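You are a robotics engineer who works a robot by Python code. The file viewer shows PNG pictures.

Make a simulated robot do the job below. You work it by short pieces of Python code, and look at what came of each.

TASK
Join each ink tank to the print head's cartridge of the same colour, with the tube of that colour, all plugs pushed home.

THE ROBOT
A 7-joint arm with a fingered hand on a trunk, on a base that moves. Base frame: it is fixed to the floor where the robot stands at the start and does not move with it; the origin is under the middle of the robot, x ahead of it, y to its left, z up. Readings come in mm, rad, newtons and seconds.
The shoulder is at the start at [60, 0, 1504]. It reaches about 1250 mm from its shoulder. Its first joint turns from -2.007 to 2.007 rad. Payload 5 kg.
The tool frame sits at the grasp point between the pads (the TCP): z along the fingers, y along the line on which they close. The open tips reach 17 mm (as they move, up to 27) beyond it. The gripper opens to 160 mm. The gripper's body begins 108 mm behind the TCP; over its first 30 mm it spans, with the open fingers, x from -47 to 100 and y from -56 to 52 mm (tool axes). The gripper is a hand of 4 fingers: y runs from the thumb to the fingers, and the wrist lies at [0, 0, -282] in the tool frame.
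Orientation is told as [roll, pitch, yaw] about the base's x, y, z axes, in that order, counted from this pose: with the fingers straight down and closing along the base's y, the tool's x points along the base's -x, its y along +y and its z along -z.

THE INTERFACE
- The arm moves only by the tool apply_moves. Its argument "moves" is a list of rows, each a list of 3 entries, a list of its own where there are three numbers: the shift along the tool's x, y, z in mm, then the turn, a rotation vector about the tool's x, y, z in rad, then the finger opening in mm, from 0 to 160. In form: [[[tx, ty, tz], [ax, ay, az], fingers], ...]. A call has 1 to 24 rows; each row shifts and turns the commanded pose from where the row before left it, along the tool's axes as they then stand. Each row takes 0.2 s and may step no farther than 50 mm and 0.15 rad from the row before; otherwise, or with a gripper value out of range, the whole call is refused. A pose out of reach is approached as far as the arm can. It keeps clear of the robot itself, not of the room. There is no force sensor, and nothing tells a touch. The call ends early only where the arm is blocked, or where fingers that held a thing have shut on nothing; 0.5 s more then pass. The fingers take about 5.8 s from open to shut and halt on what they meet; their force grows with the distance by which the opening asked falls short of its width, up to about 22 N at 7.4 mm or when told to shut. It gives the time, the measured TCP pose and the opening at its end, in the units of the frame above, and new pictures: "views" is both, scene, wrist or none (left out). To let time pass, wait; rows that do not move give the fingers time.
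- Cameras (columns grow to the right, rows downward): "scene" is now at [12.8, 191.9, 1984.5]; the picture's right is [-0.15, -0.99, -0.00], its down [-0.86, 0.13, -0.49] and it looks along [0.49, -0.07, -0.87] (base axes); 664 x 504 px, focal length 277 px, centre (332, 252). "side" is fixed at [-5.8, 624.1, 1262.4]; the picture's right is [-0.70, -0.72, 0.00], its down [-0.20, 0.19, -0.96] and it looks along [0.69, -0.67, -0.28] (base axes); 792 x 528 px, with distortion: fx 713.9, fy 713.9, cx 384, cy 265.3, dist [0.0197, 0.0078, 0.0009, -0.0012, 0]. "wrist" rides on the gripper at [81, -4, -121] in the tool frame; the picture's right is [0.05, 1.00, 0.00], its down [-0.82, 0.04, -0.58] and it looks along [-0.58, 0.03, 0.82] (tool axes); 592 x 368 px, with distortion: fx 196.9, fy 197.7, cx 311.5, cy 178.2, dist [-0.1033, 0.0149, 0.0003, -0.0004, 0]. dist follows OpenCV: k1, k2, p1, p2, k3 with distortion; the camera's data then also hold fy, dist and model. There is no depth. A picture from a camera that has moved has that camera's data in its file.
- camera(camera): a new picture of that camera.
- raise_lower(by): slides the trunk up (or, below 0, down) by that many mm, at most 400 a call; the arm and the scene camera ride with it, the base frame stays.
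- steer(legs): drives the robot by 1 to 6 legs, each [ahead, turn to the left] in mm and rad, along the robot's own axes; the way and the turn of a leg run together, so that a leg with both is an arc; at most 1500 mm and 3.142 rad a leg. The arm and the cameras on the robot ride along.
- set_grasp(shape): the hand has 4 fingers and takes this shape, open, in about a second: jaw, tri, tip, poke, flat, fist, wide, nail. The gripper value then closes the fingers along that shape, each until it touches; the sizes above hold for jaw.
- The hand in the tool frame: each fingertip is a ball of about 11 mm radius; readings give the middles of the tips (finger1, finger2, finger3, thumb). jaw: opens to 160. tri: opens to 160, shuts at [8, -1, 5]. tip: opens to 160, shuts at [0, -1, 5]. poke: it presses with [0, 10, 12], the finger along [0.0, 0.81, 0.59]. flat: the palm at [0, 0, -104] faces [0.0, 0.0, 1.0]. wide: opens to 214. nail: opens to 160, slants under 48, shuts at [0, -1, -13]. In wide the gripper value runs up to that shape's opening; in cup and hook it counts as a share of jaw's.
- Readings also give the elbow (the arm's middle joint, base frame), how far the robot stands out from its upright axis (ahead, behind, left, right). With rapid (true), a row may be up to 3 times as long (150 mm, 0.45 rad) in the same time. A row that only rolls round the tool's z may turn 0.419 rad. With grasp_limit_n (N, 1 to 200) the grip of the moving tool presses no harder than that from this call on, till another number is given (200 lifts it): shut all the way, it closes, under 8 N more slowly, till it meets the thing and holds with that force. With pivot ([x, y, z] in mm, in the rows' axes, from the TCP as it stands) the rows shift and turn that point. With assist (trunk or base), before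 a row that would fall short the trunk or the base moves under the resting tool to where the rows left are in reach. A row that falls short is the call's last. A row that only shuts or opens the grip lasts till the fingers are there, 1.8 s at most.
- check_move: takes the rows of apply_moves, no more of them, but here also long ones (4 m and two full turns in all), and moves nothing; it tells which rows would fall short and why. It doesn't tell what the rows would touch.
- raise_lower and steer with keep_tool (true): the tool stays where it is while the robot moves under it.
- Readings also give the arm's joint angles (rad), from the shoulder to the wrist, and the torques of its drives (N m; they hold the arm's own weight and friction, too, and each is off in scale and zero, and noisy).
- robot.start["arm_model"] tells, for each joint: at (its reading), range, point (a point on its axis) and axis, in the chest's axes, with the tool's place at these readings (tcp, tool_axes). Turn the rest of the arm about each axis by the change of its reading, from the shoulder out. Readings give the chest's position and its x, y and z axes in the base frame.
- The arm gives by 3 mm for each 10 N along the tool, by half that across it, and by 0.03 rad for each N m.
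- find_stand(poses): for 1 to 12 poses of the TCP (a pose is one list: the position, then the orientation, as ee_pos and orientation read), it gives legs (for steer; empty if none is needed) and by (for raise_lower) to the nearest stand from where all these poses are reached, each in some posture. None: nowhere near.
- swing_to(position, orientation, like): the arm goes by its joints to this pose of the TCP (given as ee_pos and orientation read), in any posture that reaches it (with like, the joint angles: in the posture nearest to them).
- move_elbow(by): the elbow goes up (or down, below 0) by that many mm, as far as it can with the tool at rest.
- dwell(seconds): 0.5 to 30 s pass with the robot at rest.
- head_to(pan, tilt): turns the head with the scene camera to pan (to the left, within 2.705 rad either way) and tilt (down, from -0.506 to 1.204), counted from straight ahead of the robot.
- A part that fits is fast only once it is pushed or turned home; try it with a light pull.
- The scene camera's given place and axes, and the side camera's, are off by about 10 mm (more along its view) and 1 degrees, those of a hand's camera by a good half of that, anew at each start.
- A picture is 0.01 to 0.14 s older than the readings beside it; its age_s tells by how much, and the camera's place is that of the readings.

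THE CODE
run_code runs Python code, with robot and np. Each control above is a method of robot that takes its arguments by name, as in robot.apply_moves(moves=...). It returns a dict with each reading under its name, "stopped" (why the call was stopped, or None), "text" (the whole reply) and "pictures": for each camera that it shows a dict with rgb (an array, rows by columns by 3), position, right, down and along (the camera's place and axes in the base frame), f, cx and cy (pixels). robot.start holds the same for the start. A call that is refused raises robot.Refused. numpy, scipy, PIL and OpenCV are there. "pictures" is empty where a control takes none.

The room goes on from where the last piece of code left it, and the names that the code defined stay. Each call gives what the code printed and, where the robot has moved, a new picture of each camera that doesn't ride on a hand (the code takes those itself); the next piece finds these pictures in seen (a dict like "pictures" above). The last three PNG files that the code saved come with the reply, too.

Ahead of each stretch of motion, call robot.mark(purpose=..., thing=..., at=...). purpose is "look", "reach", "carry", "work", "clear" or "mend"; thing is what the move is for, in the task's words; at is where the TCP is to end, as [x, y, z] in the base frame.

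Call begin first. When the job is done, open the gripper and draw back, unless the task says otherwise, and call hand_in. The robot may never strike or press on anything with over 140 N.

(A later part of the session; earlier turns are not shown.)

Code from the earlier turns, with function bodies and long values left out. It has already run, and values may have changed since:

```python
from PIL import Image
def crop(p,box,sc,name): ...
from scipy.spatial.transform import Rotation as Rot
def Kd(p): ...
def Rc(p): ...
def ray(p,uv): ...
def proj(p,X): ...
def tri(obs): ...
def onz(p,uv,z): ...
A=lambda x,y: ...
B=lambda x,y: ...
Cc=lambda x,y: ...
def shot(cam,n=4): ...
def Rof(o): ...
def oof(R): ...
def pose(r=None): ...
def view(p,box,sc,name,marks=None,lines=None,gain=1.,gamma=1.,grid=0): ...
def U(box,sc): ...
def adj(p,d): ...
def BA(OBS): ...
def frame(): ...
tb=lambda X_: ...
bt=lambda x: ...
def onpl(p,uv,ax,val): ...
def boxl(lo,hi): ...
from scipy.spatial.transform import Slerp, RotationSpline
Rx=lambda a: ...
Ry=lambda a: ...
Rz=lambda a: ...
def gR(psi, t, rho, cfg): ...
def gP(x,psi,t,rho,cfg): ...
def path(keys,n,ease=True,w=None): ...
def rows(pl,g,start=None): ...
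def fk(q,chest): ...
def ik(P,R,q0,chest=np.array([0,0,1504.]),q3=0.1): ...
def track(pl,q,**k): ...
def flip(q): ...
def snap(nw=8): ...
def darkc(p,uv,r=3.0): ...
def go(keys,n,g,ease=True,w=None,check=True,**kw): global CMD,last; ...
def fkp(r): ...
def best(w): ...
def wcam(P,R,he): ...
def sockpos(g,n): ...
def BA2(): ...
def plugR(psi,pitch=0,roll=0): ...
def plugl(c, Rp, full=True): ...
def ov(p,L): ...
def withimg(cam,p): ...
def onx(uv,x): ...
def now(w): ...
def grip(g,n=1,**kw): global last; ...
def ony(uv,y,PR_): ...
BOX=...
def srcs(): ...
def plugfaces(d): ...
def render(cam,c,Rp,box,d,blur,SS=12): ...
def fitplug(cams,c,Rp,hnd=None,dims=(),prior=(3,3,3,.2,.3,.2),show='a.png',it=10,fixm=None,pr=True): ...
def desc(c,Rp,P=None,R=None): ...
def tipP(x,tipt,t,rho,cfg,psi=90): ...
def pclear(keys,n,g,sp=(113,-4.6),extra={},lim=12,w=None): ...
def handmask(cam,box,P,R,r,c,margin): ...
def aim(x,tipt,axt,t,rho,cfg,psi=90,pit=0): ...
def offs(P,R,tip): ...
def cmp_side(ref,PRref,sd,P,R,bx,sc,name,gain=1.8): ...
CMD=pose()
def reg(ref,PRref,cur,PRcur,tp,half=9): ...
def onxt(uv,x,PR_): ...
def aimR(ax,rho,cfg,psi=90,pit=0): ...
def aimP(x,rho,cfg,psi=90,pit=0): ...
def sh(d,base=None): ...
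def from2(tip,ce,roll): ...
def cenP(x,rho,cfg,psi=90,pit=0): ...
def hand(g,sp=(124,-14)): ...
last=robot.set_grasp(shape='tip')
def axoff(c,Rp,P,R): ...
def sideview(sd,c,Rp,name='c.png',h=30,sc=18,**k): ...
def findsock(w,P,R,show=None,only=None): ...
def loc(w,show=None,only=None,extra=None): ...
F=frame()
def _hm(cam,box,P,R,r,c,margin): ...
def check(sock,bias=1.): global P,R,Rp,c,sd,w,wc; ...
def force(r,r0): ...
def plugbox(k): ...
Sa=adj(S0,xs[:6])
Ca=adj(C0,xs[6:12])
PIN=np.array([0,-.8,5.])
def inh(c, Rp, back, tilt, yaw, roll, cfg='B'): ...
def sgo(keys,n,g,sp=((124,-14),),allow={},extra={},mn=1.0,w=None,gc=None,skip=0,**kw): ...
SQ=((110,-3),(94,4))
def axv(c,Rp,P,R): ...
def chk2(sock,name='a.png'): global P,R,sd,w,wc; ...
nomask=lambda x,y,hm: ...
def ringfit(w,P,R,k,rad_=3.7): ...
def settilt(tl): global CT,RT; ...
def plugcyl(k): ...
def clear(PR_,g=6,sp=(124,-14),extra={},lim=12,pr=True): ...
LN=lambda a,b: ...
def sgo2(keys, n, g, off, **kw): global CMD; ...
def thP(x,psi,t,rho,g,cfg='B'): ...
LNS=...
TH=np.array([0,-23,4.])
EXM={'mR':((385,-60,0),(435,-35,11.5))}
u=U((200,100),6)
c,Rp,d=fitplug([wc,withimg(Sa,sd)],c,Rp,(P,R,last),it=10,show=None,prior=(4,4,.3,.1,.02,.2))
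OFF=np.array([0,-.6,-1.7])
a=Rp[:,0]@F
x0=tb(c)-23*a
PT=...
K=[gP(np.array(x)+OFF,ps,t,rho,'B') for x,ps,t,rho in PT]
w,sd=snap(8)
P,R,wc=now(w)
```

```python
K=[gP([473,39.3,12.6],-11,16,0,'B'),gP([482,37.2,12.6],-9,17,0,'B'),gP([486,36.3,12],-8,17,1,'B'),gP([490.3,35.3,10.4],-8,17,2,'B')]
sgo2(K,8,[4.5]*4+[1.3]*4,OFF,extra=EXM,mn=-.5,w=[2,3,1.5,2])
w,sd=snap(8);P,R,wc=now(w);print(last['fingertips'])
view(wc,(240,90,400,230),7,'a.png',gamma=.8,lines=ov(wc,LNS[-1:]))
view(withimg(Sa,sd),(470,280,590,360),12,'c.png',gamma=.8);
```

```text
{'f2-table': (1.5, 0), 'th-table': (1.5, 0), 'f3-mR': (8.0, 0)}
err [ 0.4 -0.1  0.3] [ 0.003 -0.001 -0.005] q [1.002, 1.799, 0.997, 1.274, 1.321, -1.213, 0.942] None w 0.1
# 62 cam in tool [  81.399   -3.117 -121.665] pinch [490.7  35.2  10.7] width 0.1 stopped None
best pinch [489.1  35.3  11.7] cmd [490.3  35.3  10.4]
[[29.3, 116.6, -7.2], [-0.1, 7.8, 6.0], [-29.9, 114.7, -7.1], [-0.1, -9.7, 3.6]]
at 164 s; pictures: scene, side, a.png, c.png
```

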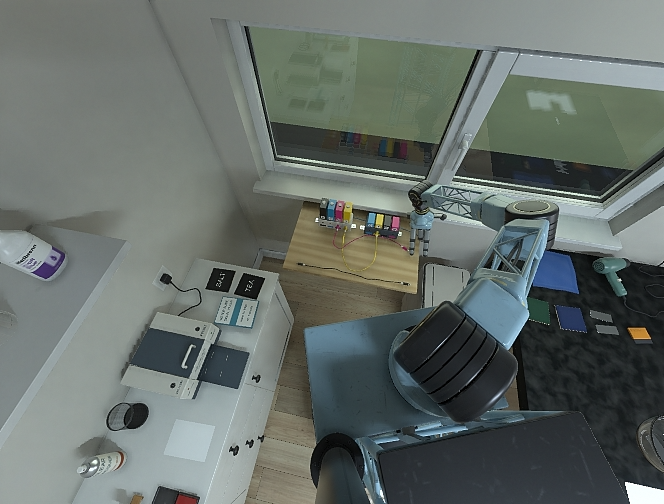

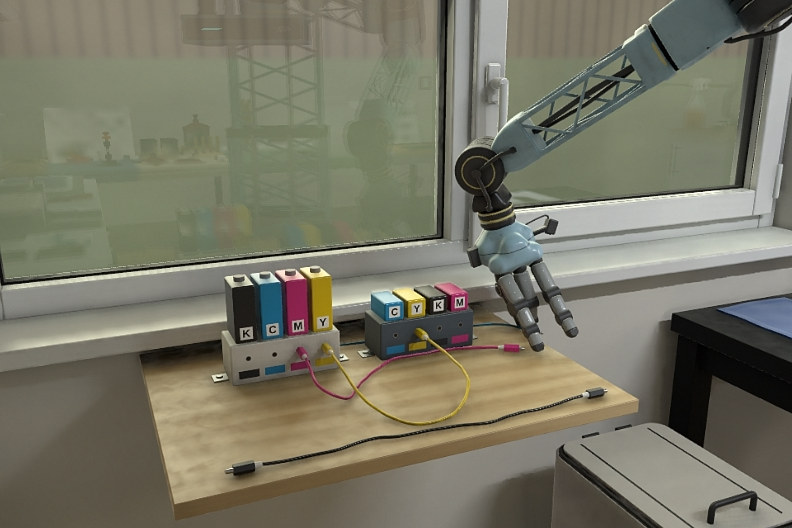

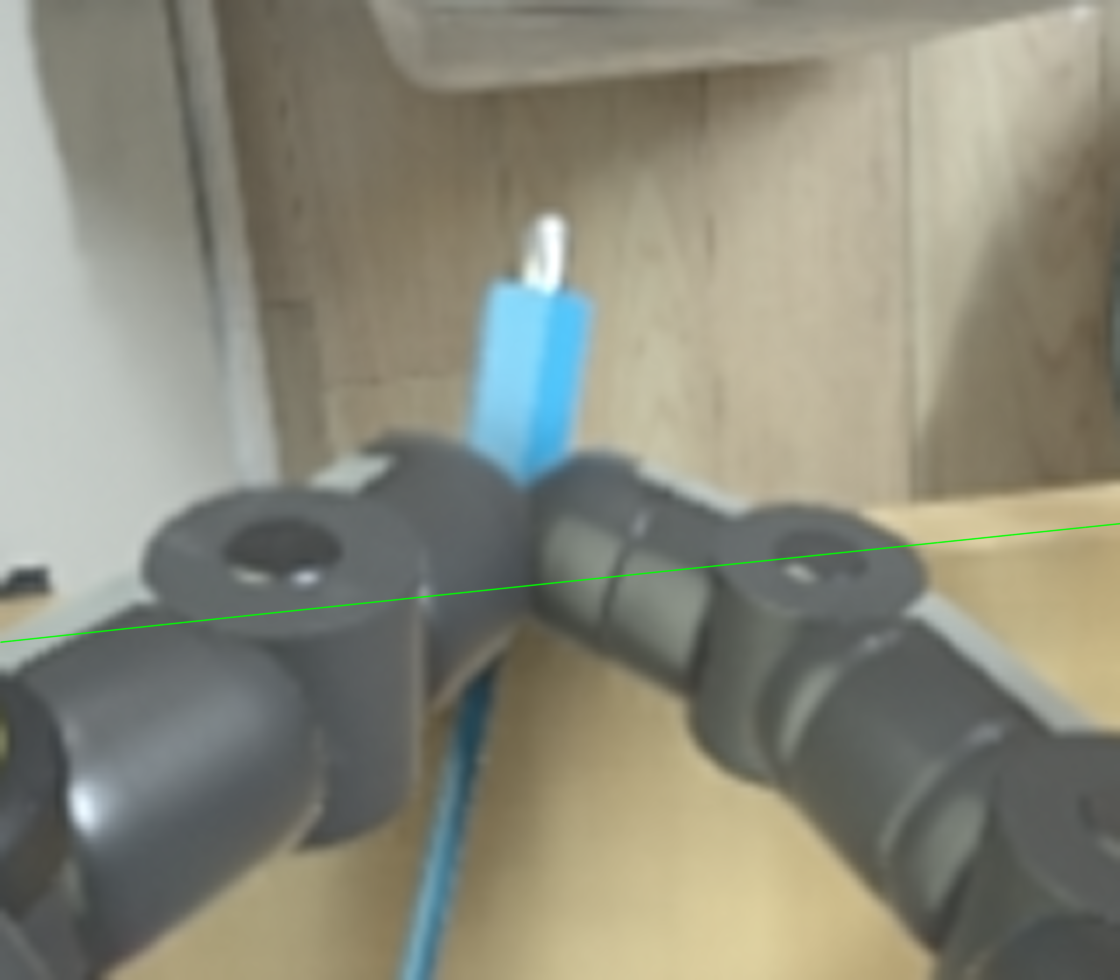

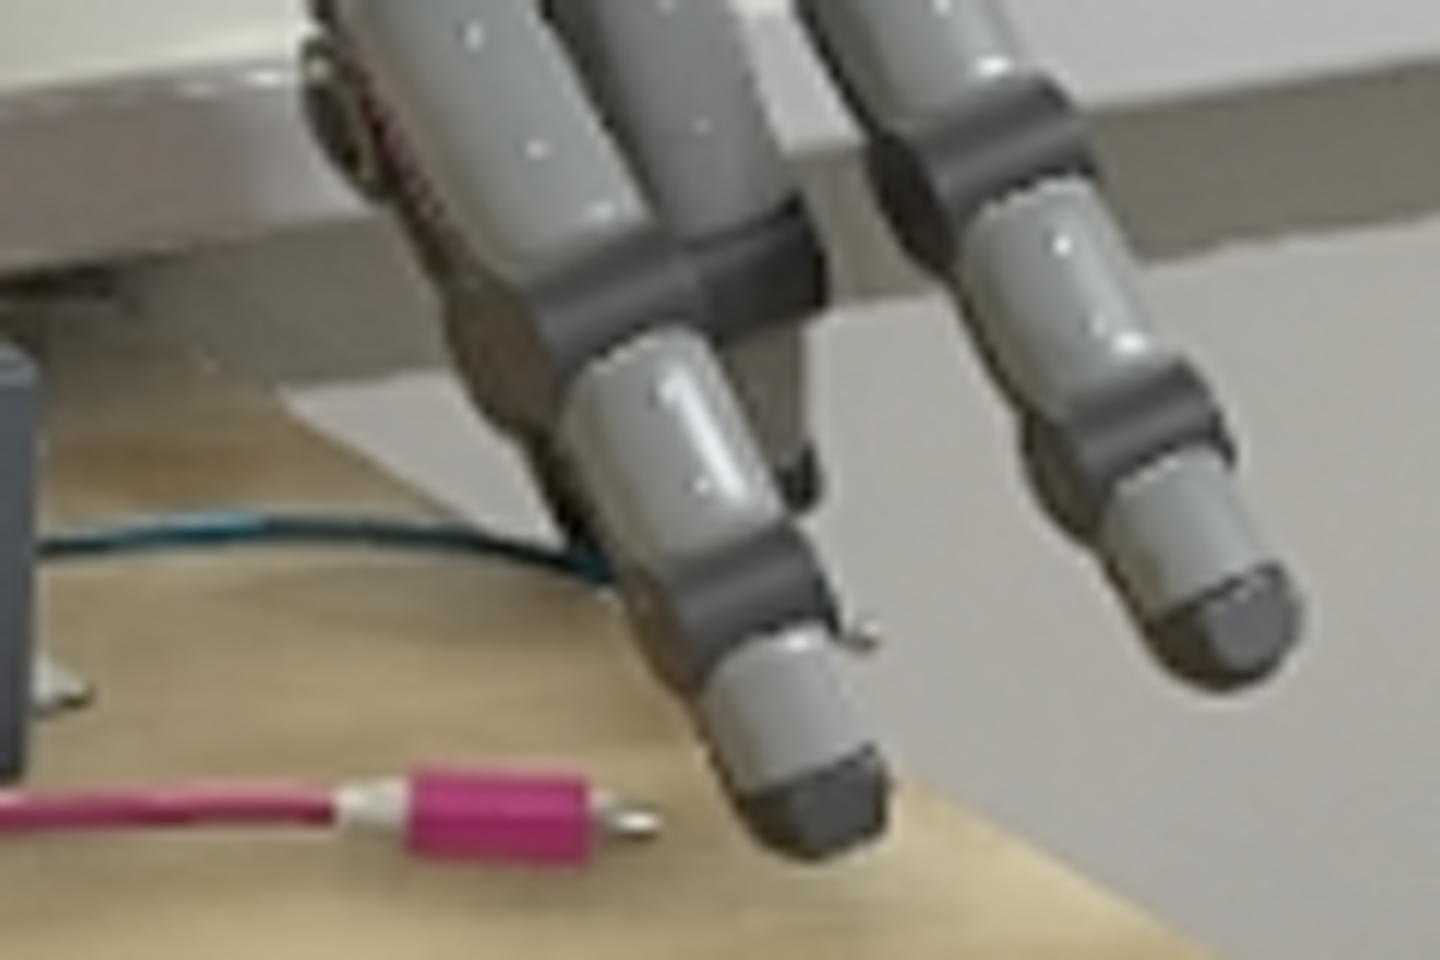

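```python
us=U((470,280),12);uw_=U((240,90),7)
tp,e=tri([(wc,uw_(551,216)),(Sa,us(878,636))]);print(tb(tp),e)
t_=tb(tp);pit=-np.degrees(np.arctan2(2.6-t_[2],(t_[0]-481.4)/np.cos(np.radians(14))));print(pit)
Rp=plugR(-14,pit,30);c=tp-21*Rp[:,0]
c,Rp,d=fitplug([wc],c,Rp,(P,R,last),it=10,show='a.png',prior=(2,2,.3,.2,.01,.2));desc(c,Rp,P,R);axoff(c,Rp,P,R)
cC,RC_=c,Rp
a=Rp[:,0]@F;R00=plugR(np.degrees(np.arctan2(a[1],a[0])),np.degrees(np.arcsin(a[2])),0)
for back in(4.5,):
  for tilt in(38,44,50):
    for yaw in(0,6):
      for roll in(8,13):
        T=inh(c,R00,back,tilt,yaw,roll);print(back,tilt,yaw,roll,tb(T[0]+T[1]@PIN).round(1),clear(T,16,extra=EXM,lim=6,pr=False),clear(T,11,(104,0),extra=EXM,lim=2,pr=False))
for t in(38,44,50):
    for rho in(20,28,34,40):print(t,rho,end=' ');clear(gP([229.6,-16,39.7],90,t,rho,'B'),11,(94,4),lim=9)
```

```text
[523.128  26.102 -10.862] [0.3, 0.3]
-17.381223970745026
cost 441.4 1770 px [588] dx [-1.248  1.263  0.007  0.148 -0.011 -0.039] sd [0.08  0.179 0.229 0.011 0.007 0.007]
plug [502.97  32.25  -3.61] tip [522.13  26.64 -10.14] psi -16.3 pitch -18.1 roll 35.6
  in tool [ 9.08 -0.18 23.74] tip [26.06  2.58 35.79] tilt 35.0 yaw 7.6
  pinch is 18.0 behind the middle; plug axis -10.0 deeper (+) than the pads; side -0.2
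4.5 38 0 8 [498.9  33.5  -2.2] {'f2-table': 0.3} {'f2-table': 0.7, 'f3-table': -4.7, 'f3-mR': -2.4}
4.5 38 0 13 [498.9  33.5  -2.2] {'f2-table': 1.9, 'th-table': 5.6} {}
4.5 38 6 8 [498.9  33.5  -2.2] {'f2-table': 2.1, 'th-table': 4.7} {'f3-table': -7.9}
4.5 38 6 13 [498.9  33.5  -2.2] {'f2-table': 3.5, 'th-table': 3.5} {'f3-table': 1.1}
4.5 44 0 8 [498.9  33.5  -2.2] {'f2-table': -0.1, 'th-table': 5.4, 'f3-mR': 4.7} {'f2-table': 0.1, 'f3-table': -7.8, 'f3-mR': -3.9}
4.5 44 0 13 [498.9  33.5  -2.2] {'f2-table': 1.5, 'th-table': 3.9} {'f2-table': 1.6, 'f3-table': 1.0, 'f3-mR': 1.6}
4.5 44 6 8 [498.9  33.5  -2.2] {'f2-table': 1.4, 'th-table': 3.4, 'f3-table': 3.6} {'f2-table': 1.6, 'f3-table': -11.0}
4.5 44 6 13 [498.9  33.5  -2.2] {'f2-table': 3.1, 'th-table': 2.0} {'th-table': 2.0, 'f3-table': -2.0}
4.5 50 0 8 [498.9  33.5  -2.2] {'f2-table': -0.8, 'th-table': 3.7, 'f3-table': 3.7, 'f3-mR': 1.2} {'f2-table': -0.6, 'f3-table': -10.8, 'f3-mR': -5.5}
4.5 50 0 13 [498.9  33.5  -2.2] {'f2-table': 1.0, 'th-table': 2.0, 'th-sill': 5.8} {'f2-table': 1.2, 'th-table': 1.9, 'f3-table': -1.9, 'f3-mR': 0.4}
4.5 50 6 8 [498.9  33.5  -2.2] {'f2-table': 0.7, 'th-table': 1.9, 'f3-table': -0.1, 'f3-mR': 3.1} {'f2-table': 0.8, 'th-table': 1.8, 'f3-table': -14.0, 'f3-mR': 0.2}
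4.5 50 6 13 [498.9  33.5  -2.2] {'f2-table': 2.5, 'th-table': 0.2} {'th-table': 0.2, 'f3-table': -5.0}
38 20 {'f2-headbase': 4.4, 'th-headbase': 3.6, 'f1-carts': -14.0, 'f2-plughY': 4.0}
38 28 {'f2-headbase': 4.4, 'th-headbase': 3.6, 'f1-carts': -3.8, 'f2-plughY': 6.3}
38 34 {'f2-headbase': 4.4, 'th-headbase': 3.6, 'f1-carts': 3.7, 'f2-plughY': 7.6}
38 40 {'f2-headbase': 4.4, 'th-headbase': 3.6}
44 20 {'f2-headbase': 4.3, 'th-headbase': 3.7, 'f1-carts': -11.9, 'f2-plughY': 3.8}
44 28 {'f2-headbase': 4.3, 'th-headbase': 3.7, 'f1-carts': -1.8, 'f2-plughY': 6.2}
44 34 {'f2-headbase': 4.3, 'th-headbase': 3.7, 'f1-carts': 5.6, 'f2-plughY': 7.7}
44 40 {'f2-headbase': 4.3, 'th-headbase': 3.7}
50 20 {'f2-headbase': 4.2, 'th-headbase': 3.8, 'f1-carts': -9.5, 'f2-plughY': 3.6}
50 28 {'f2-headbase': 4.2, 'th-headbase': 3.8, 'f1-carts': 0.2, 'f2-plughY': 6.1}
50 34 {'f2-headbase': 4.2, 'th-headbase': 3.8, 'f1-carts': 7.4, 'f2-plughY': 7.7}
50 40 {'f2-headbase': 4.2, 'th-headbase': 3.8}
at 164 s; pictures: a.png
```

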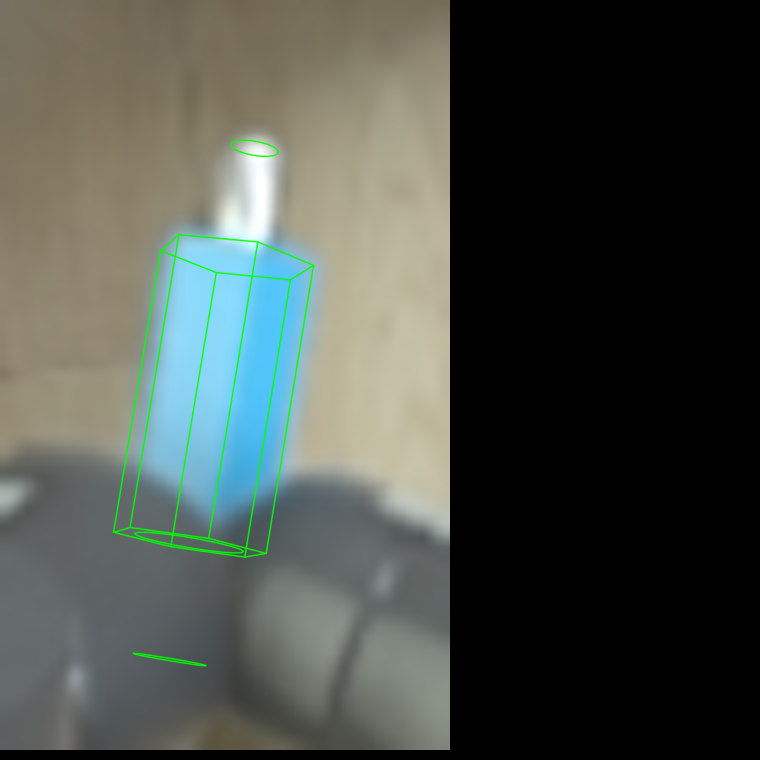

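```python
OFF=np.array([.7,-.2,-1.3]);cC=bt([503.2,32.1,-3.9])
T=sh(OFF,inh(cC,R00,4.3,44,2,13));K1=(T[0]+F@[-2.5,.8,11],Slerp([0,1],Rot.from_matrix([CMD[1],T[1]]))(.6).as_matrix())
robot.mark(purpose='reach',thing='cyan tube, plug for the print head',at=T[0].tolist())
sgo2([K1,T],9,17,OFF,extra=EXM,mn=.5,w=[1.3,1],skip=1)
w,sd=snap(8);P,R,wc=now(w);print(last['fingertips'])
c,Rp,d=fitplug([wc],cC,RC_,(P,R,last),it=12,show='a.png',prior=(4,4,.3,.2,.005,.2));desc(c,Rp,P,R);axoff(c,Rp,P,R)
sideview(sd,c,Rp,h=35,sc=14);
```

```text
{'f2-table': (2.1, 8), 'th-table': (3.5, 8)}
err [-0.   0.8  2. ] [ 0.005  0.    -0.003] q [0.815, 1.808, 0.885, 1.004, 1.553, -1.316, 0.801] None w 16.6
# 63 cam in tool [  80.314   -1.699 -120.235] pinch [499.9  33.9  -1.8] width 16.6 stopped None
best pinch [499.1  33.4  -1.7] cmd [500.   33.   -3.9]
[[30.7, 123.2, -15.0], [-0.7, 18.1, 5.6], [-30.2, 124.3, -14.8], [-0.1, -20.5, 4.5]]
cost 1622.4 2904 px [966] dx [ 0.394  0.243 -0.917  0.078 -0.021  0.068] sd [0.057 0.149 0.114 0.007 0.004 0.005]
plug [503.6   32.77  -4.57] tip [523.31  27.84  -9.89] psi -14.1 pitch -14.7 roll 41.2
  in tool [ 2.92 -1.5   9.49] tip [18.96 -1.18 23.03] tilt 40.2 yaw 0.9
  pinch is 5.0 behind the middle; plug axis -1.5 deeper (+) than the pads; side -1.3
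at 167 s; pictures: scene, side, a.png, c.png
```

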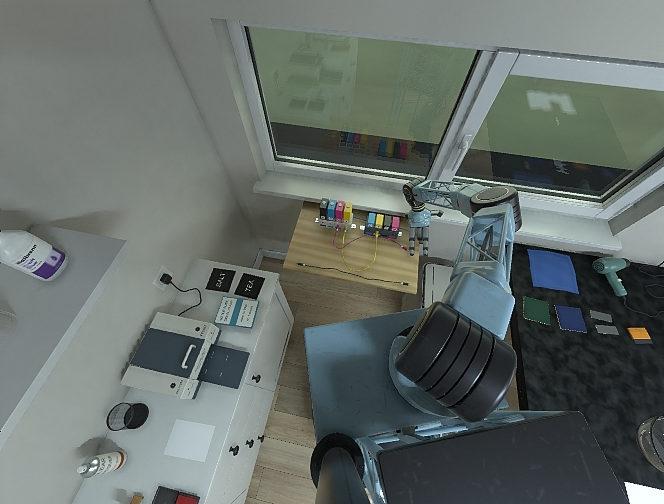

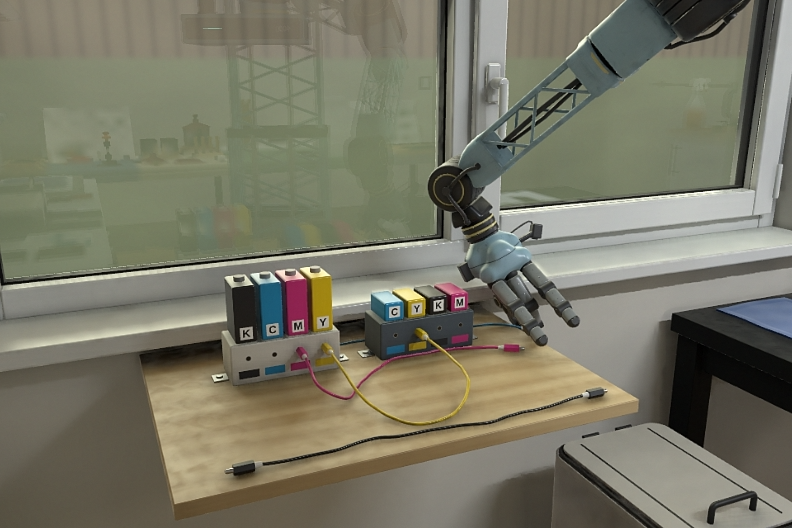

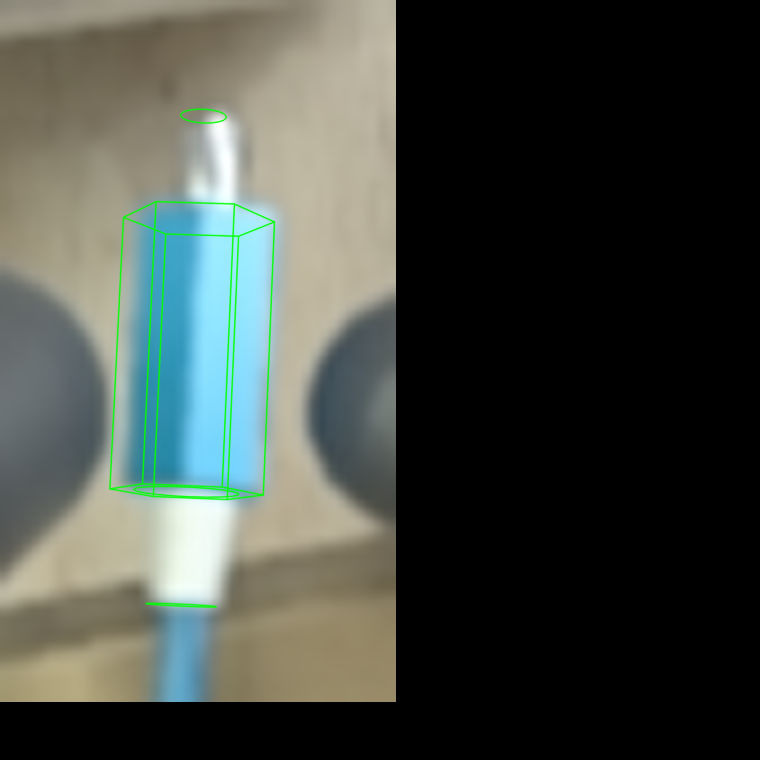

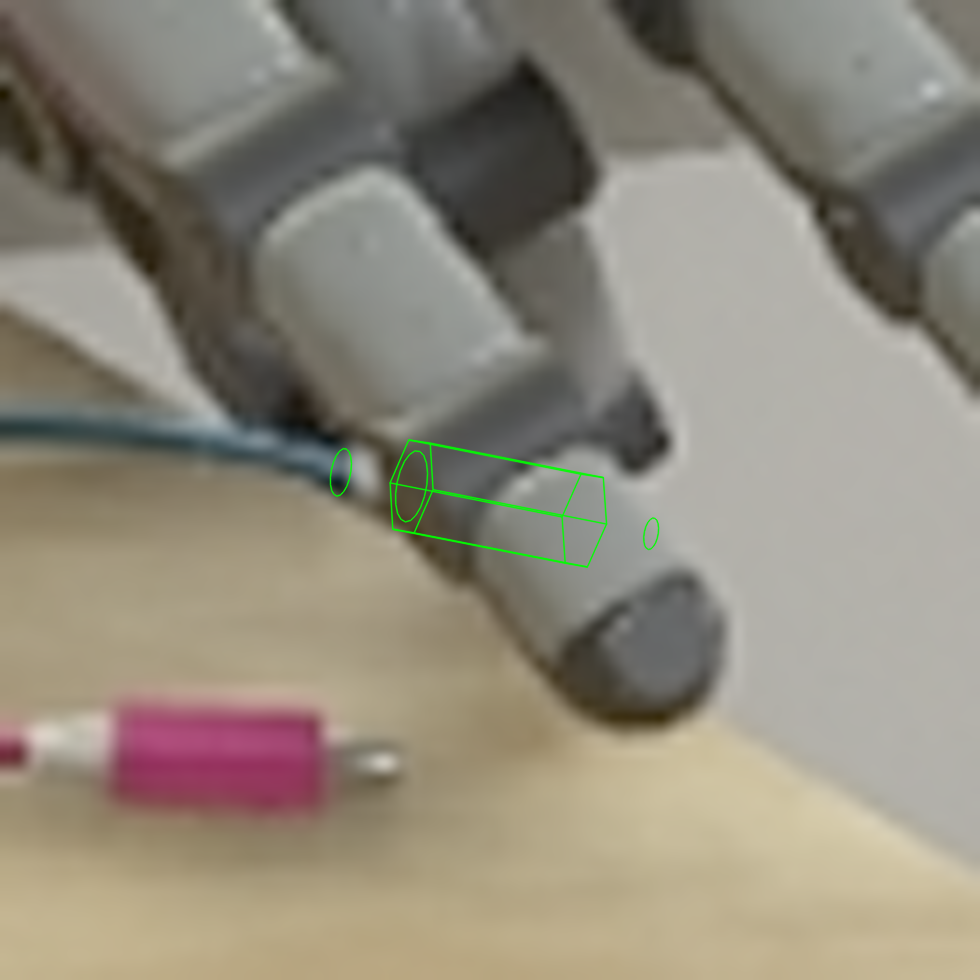

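```python
c,Rp,d=fitplug([wc],bt([503.5,32.3,-5]),plugR(-15,-16.5,18),(P,R,last),it=12,show=None,prior=(4,4,.3,.1,.003,.2));desc(c,Rp,P,R);axoff(c,Rp,P,R)
go([sh([-.3,.3,-1.1])],1,17,ease=False)
grip(7.5)
w,sd=snap(8);P0_,R0_=P,R;P,R,wc=now(w)
a=R0_.T@Rp[:,0];a[1]=0;a/=np.linalg.norm(a);Rn=Rot.align_vectors([R@a],[Rp[:,0]])[0].as_matrix()@Rp
c,Rp,d=fitplug([wc],P+R@(PIN+4.7*a+[0,.8,0]),Rn,(P,R,last),it=10,show='a.png',prior=(4,4,1,.2,.004,.2));desc(c,Rp,P,R);axoff(c,Rp,P,R)
sideview(sd,c,Rp,h=35,sc=14);
```

```text
cost 1043.2 2847 px [947] dx [-0.244 -0.596  0.231 -0.198 -0.    -0.018] sd [0.052 0.099 0.149 0.007 0.003 0.002]
plug [503.12  31.74  -4.9 ] tip [522.45  26.18 -10.93] psi -16.0 pitch -16.7 roll 6.1
  in tool [ 2.43 -0.49  9.85] tip [17.88  0.35 24.05] tilt 42.5 yaw 2.3
  pinch is 5.0 behind the middle; plug axis -1.9 deeper (+) than the pads; side -0.3
err [-0.7  1.2  0.7] [ 0.005  0.    -0.003] q [0.812, 1.813, 0.885, 0.998, 1.553, -1.316, 0.799] None w 16.6
w 11.4 None [[29.8, 111.1, -3.9], [-0.3, 13.5, 5.3], [-30.1, 106.8, -1.4], [0.4, -17.0, 3.3]] [3.74, -48.97, 12.91, -3.43, -0.93, -1.28, -0.34]
# 64 cam in tool [  79.622   -1.107 -121.1  ] pinch [499.2  34.5  -4.3] width 11.4 stopped None
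best pinch [497.9  33.7  -3.8] cmd [499.7  33.3  -5. ]
cost 895.2 2409 px [801] dx [-0.355  0.519  1.326 -0.066 -0.007 -0.001] sd [0.048 0.069 0.157 0.007 0.003 0.002]
plug [502.3   32.21  -3.62] tip [521.83  27.41  -9.7 ] psi -13.8 pitch -16.8 roll 3.0
  in tool [ 4.16 -0.06  6.89] tip [19.72  0.01 21.  ] tilt 42.2 yaw 0.2
  pinch is 4.3 behind the middle; plug axis 1.5 deeper (+) than the pads; side 0.7
at 169 s; pictures: scene, side, a.png, c.png
```

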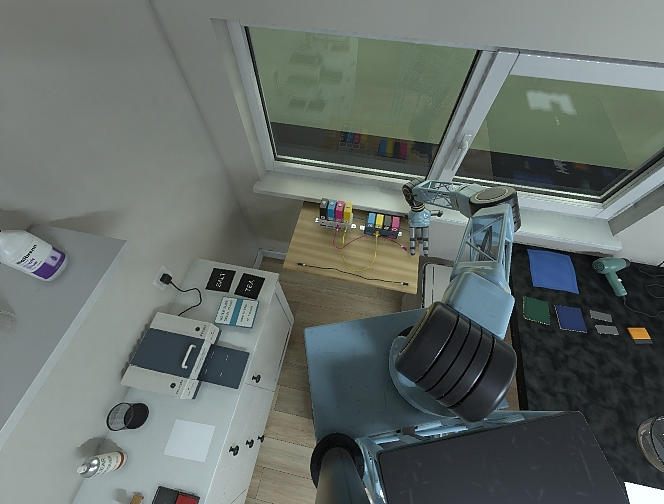

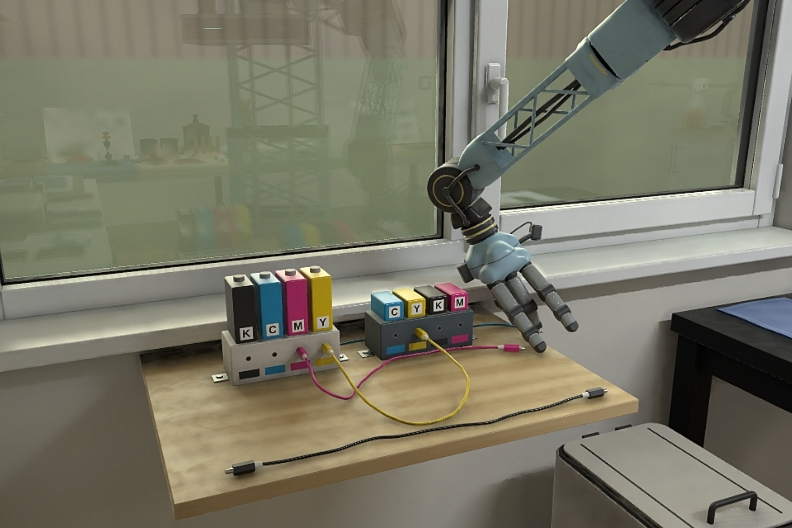

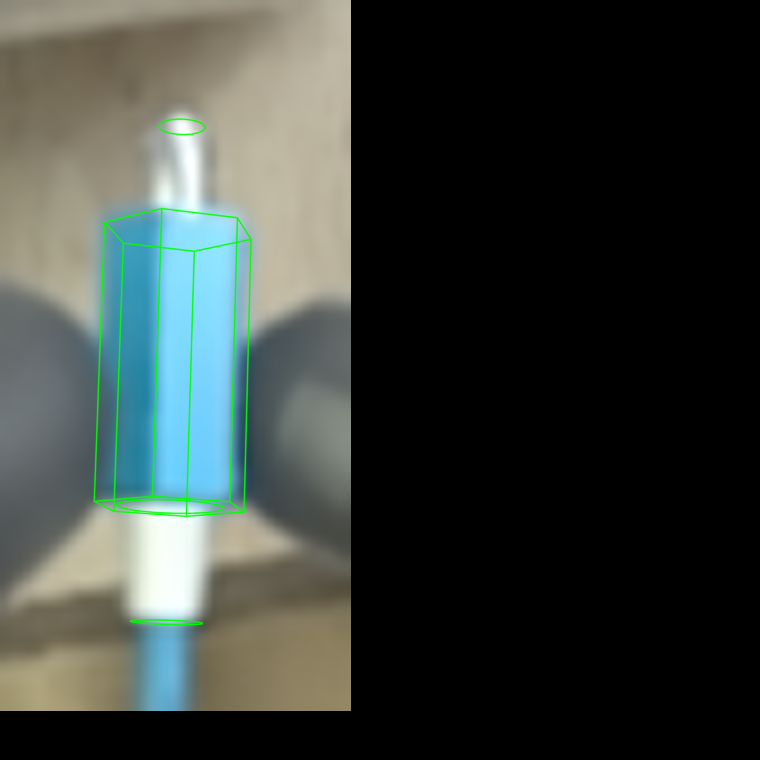

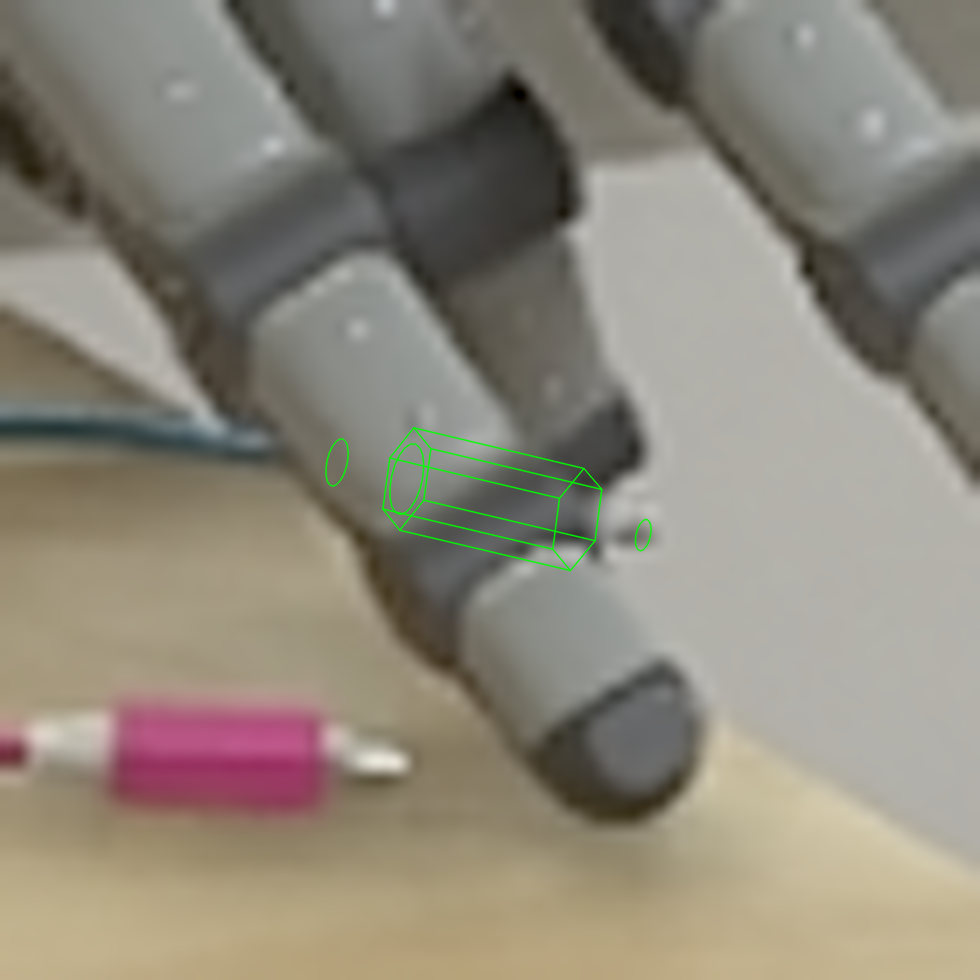

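```python
CT=R.T@(c-P);RT=R.T@Rp;tp=CT+21*RT[:,0];settilt(40.3);CT=tp-21*RT[:,0];print(CT)
print('handle',[onpl(Sa,q,1,185).round(0) for q in((502,80),(502,145))],'shelf',[onpl(Ca,(125,240),2,z).round(0) for z in(400,600,800)])
K=[cenP([502,31,25],13,'B',-14,-12),cenP([480,50,125],3,'B',-8,0),cenP([400,78,270],-5,'B',0,5),cenP([280,82,410],-5,'B',0,12),cenP([224,80,520],-5,'B',0,15)]
robot.mark(purpose='carry',thing='cyan tube, out from behind the tank and the print head',at=K[-1][0].tolist())
sgo(K,24,7.5,sp=SQ,gc=11,skip=1,mn=3)
w,sd=snap(4);P,R,wc=now(w);print(tb(np.array(last['elbow'])),last['fingertips'])
view(withimg(Sa,sd),(200,0,560,420),3,'a.png',gamma=.8);view(wc,(0,0,592,368),2.6,'b.png',gamma=.8);
```

```text
[ 3.702 -0.057  7.417]
handle [array([519., 185., 416.]), array([525., 185., 300.])] shelf [array([-540., -446.,  400.]), array([-343., -531.,  600.]), array([-147., -616.,  800.])]
{}
err [ 0.4 -0.7  1.9] [ 0.001 -0.005 -0.005] q [0.234, 1.065, 0.648, 1.29, 1.848, -1.77, 1.03] None w 10.4
# 65 cam in tool [  79.925   -2.694 -119.983] pinch [220.3  80.  520.3] width 10.4 stopped None
best pinch [220.2  80.1 519.4] cmd [219.9  80.8 518.4]
[ 285.614 -216.719  901.783] [[29.9, 94.4, 4.6], [-0.2, 13.3, 6.4], [-29.5, 105.1, -0.1], [0.4, -17.0, 3.3]]
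at 178 s; pictures: scene, side, a.png, b.png
```

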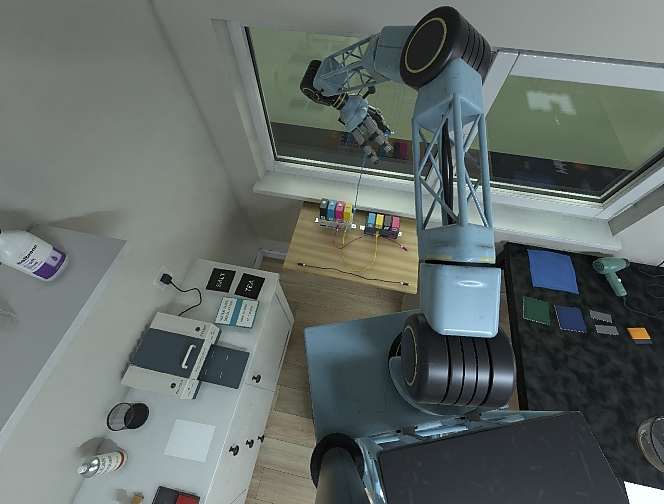

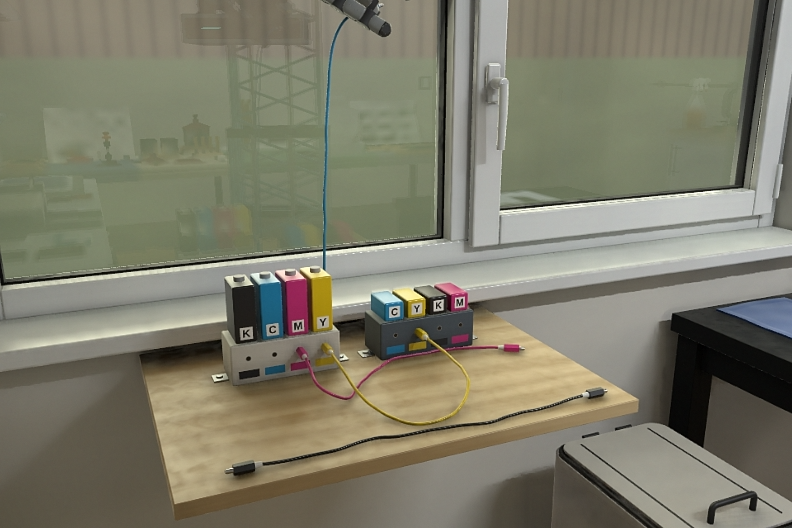

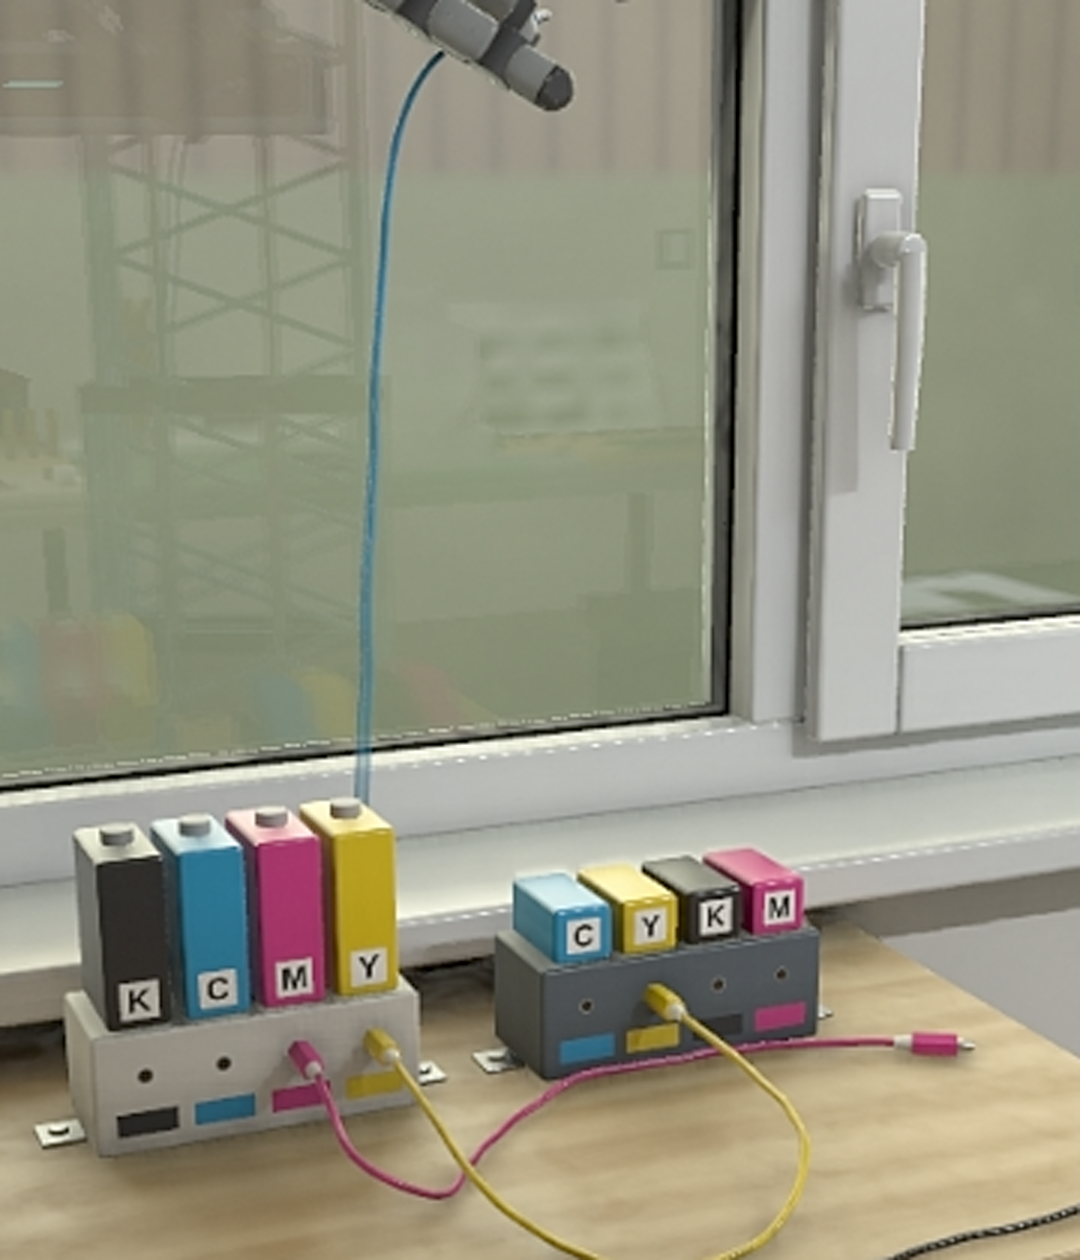

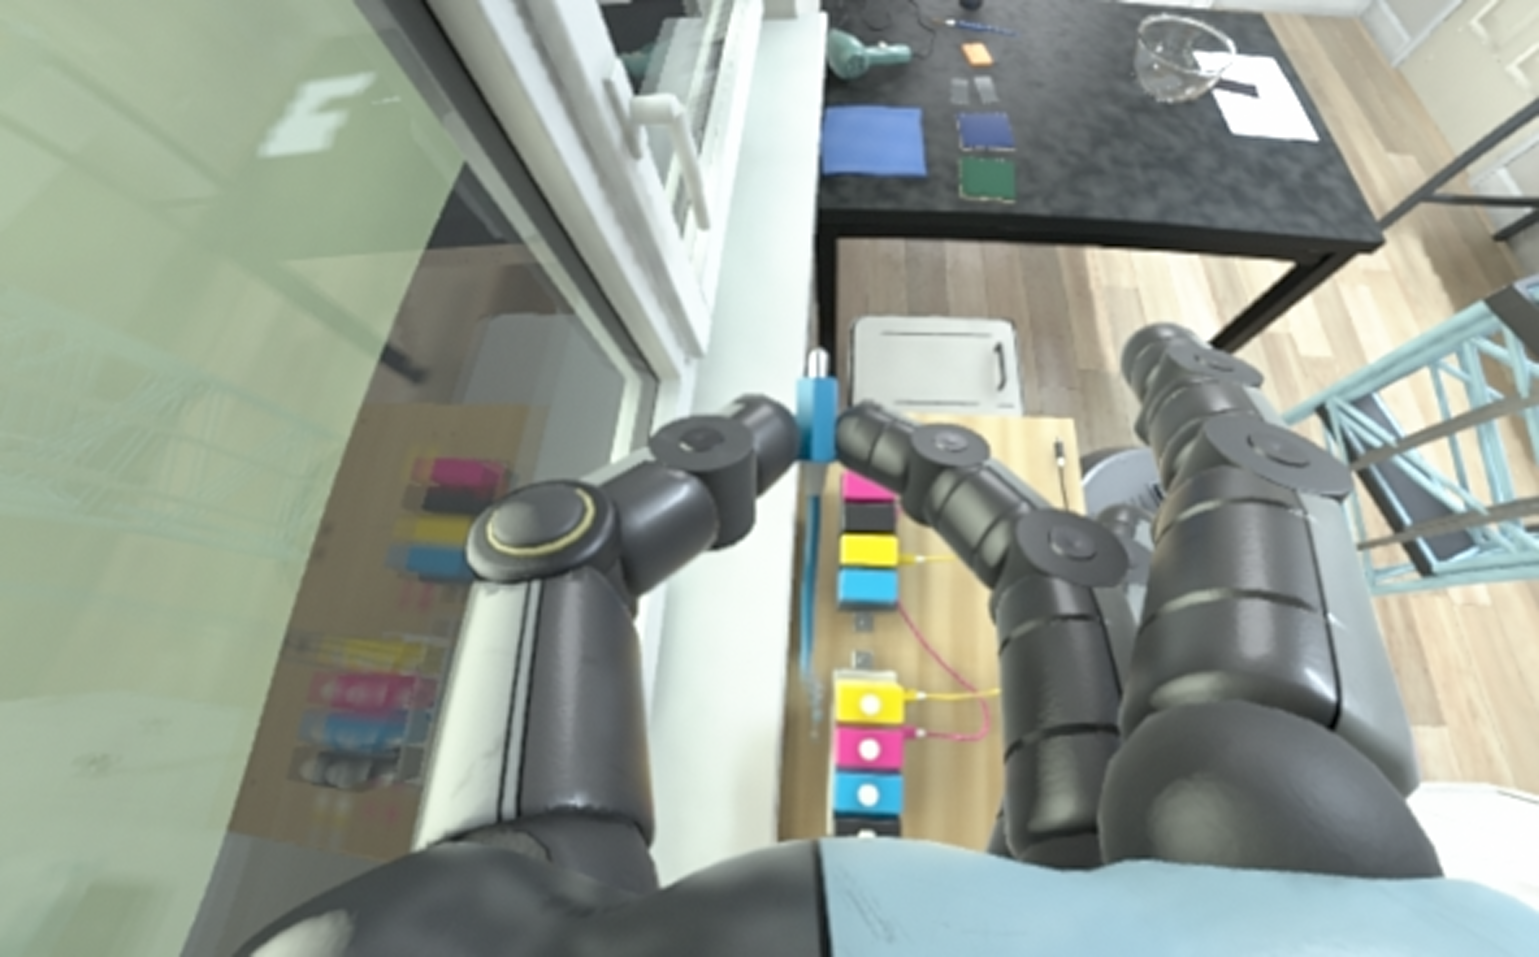

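```python
ims=[]
for i in range(6):
    w1=shot('wrist',1);ims.append(view(w1,(295,230,350,305),5,None,gamma=.8))
Image.fromarray(np.hstack(ims)).save('a.png')
for i in range(3):
    s1=shot('side',1);im=s1['rgbf'];b=im[...,2]-im[...,0]
    print([onpl(Sa,(300+np.argmax(b[y,300:360]),y),1,82).round(0) for y in(40,80,140,200,255)])
print([proj(wc,bt([x,82,60]))[0].round(0) for x in(100,130,160)])
```

```text
[array([169.,  82., 478.]), array([160.,  82., 422.]), array([154.,  82., 335.]), array([150.,  82., 244.]), array([149.,  82., 157.])]
[array([169.,  82., 478.]), array([160.,  82., 422.]), array([154.,  82., 335.]), array([150.,  82., 244.]), array([149.,  82., 157.])]
[array([169.,  82., 478.]), array([160.,  82., 422.]), array([154.,  82., 335.]), array([150.,  82., 244.]), array([149.,  82., 157.])]
[array([316., 272.]), array([317., 261.]), array([317., 250.])]
at 179 s; pictures: a.png
```

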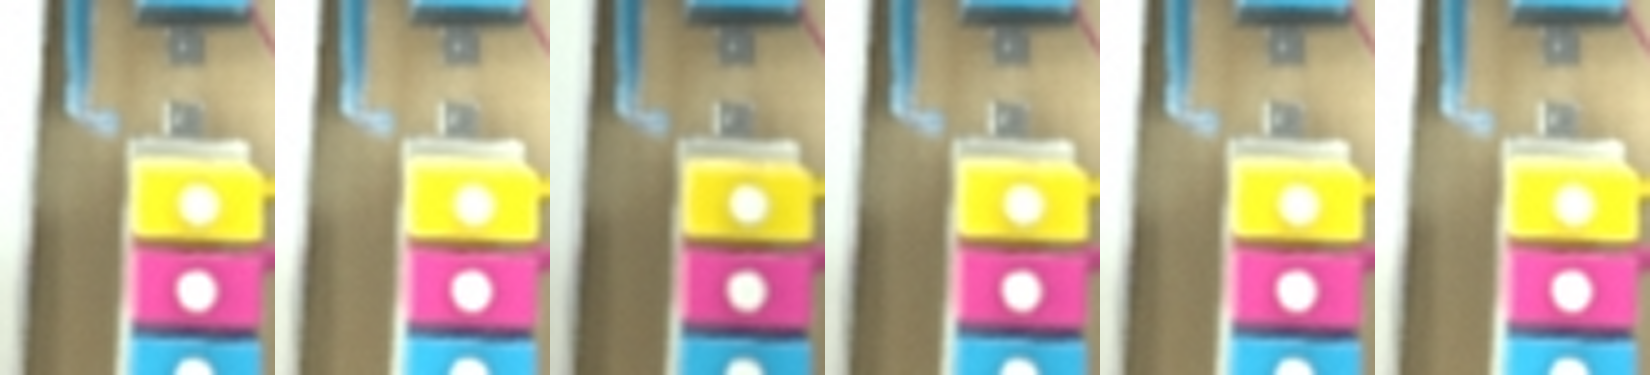

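```python
K=[cenP([246,66,524],-5,'B',0,15),cenP([246,-25,528],-3,'B',8,13),cenP([150,-62,530],0,'B',28,10),cenP([-60,-45,525],5,'B',48,8),cenP([-118,-42,490],5,'B',50,8),cenP([-118,-42,420],5,'B',50,8)]
robot.mark(purpose='carry',thing='cyan tube, laid in front of the tank',at=K[-1][0].tolist())
sgo(K,24,7.5,sp=SQ,gc=11,mn=3,w=[2,4,4,7,3,3])
w,sd=snap(1);P,R,wc=now(w);print(tb(np.array(last['elbow'])),last['fingertips'])
```

```text
{}
err [-0.4  0.5  1.8] [ 0.002 -0.001  0.001] q [-0.131, 1.178, 0.778, 1.37, 1.625, -1.592, 0.778] None w 10.3
# 66 cam in tool [  80.375   -3.825 -122.04 ] pinch [-121.7  -44.3  420.6] width 10.3 stopped None
best pinch [-122.1  -44.5  420.8] cmd [-121.3  -44.8  418.8]
[ 117.593 -260.72   854.183] [[29.9, 94.4, 4.6], [-0.2, 13.3, 6.4], [-29.8, 106.0, 0.0], [0.4, -17.0, 3.3]]
at 187 s; pictures: scene, side
```

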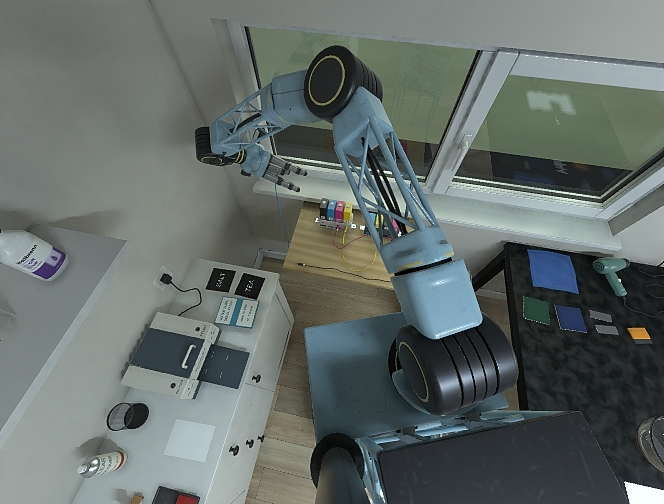

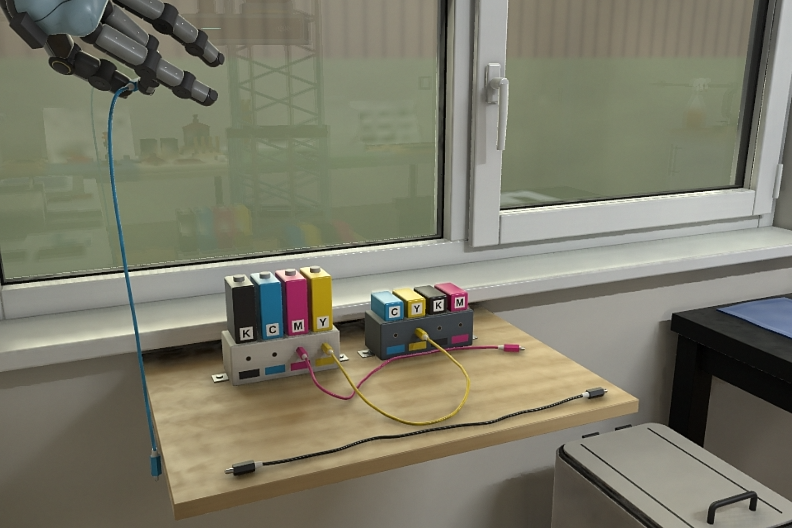

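```python
print(onpl(Sa,(156,465),1,-103))
sd=shot('side',4);sd['r']=w['r']
c,Rp,d=fitplug([wc],P+R@CT,R@RT,(P,R,last),it=10,show=None,prior=(4,4,1,.2,.004,.2));desc(c,Rp,P,R);axoff(c,Rp,P,R)
K=[cenP([-30,-55,385],8,'B',45,8),cenP([75,-70,315],12,'B',42,6),cenP([165,-82,225],18,'B',46,3),cenP([225,-85,125],25,'B',60,0)]
sgo(K,20,7.5,sp=SQ,gc=11,mn=3)
w,sd=snap(4);P,R,wc=now(w)
view(withimg(Sa,sd),(90,240,600,520),3,'b.png',gamma=.8);
```

```text
[-143.119 -103.     -39.398]
cost 997.6 2367 px [787] dx [ 0.239  0.36   1.468  0.015 -0.007  0.009] sd [0.05  0.056 0.162 0.012 0.003 0.002]
plug [-118.93  -41.61  423.49] tip [-105.7   -25.6   426.58] psi 50.4 pitch 8.4 roll 11.1
  in tool [ 4.86 -0.02  6.42] tip [21.   -0.1  19.86] tilt 39.8 yaw -0.2
  pinch is 4.6 behind the middle; plug axis 2.1 deeper (+) than the pads; side 0.8
{}
err [ 0.  -1.2  0.5] [ 0.001 -0.001 -0.004] q [0.201, 1.412, 0.499, 1.789, 1.311, -1.286, 0.817] None w 10.2
# 67 cam in tool [  80.8     -3.506 -121.895] pinch [222.5 -89.8 124.7] width 10.2 stopped None
best pinch [221.7 -90.3 124.9] cmd [222.4 -88.6 124.2]
at 197 s; pictures: scene, side, b.png
```

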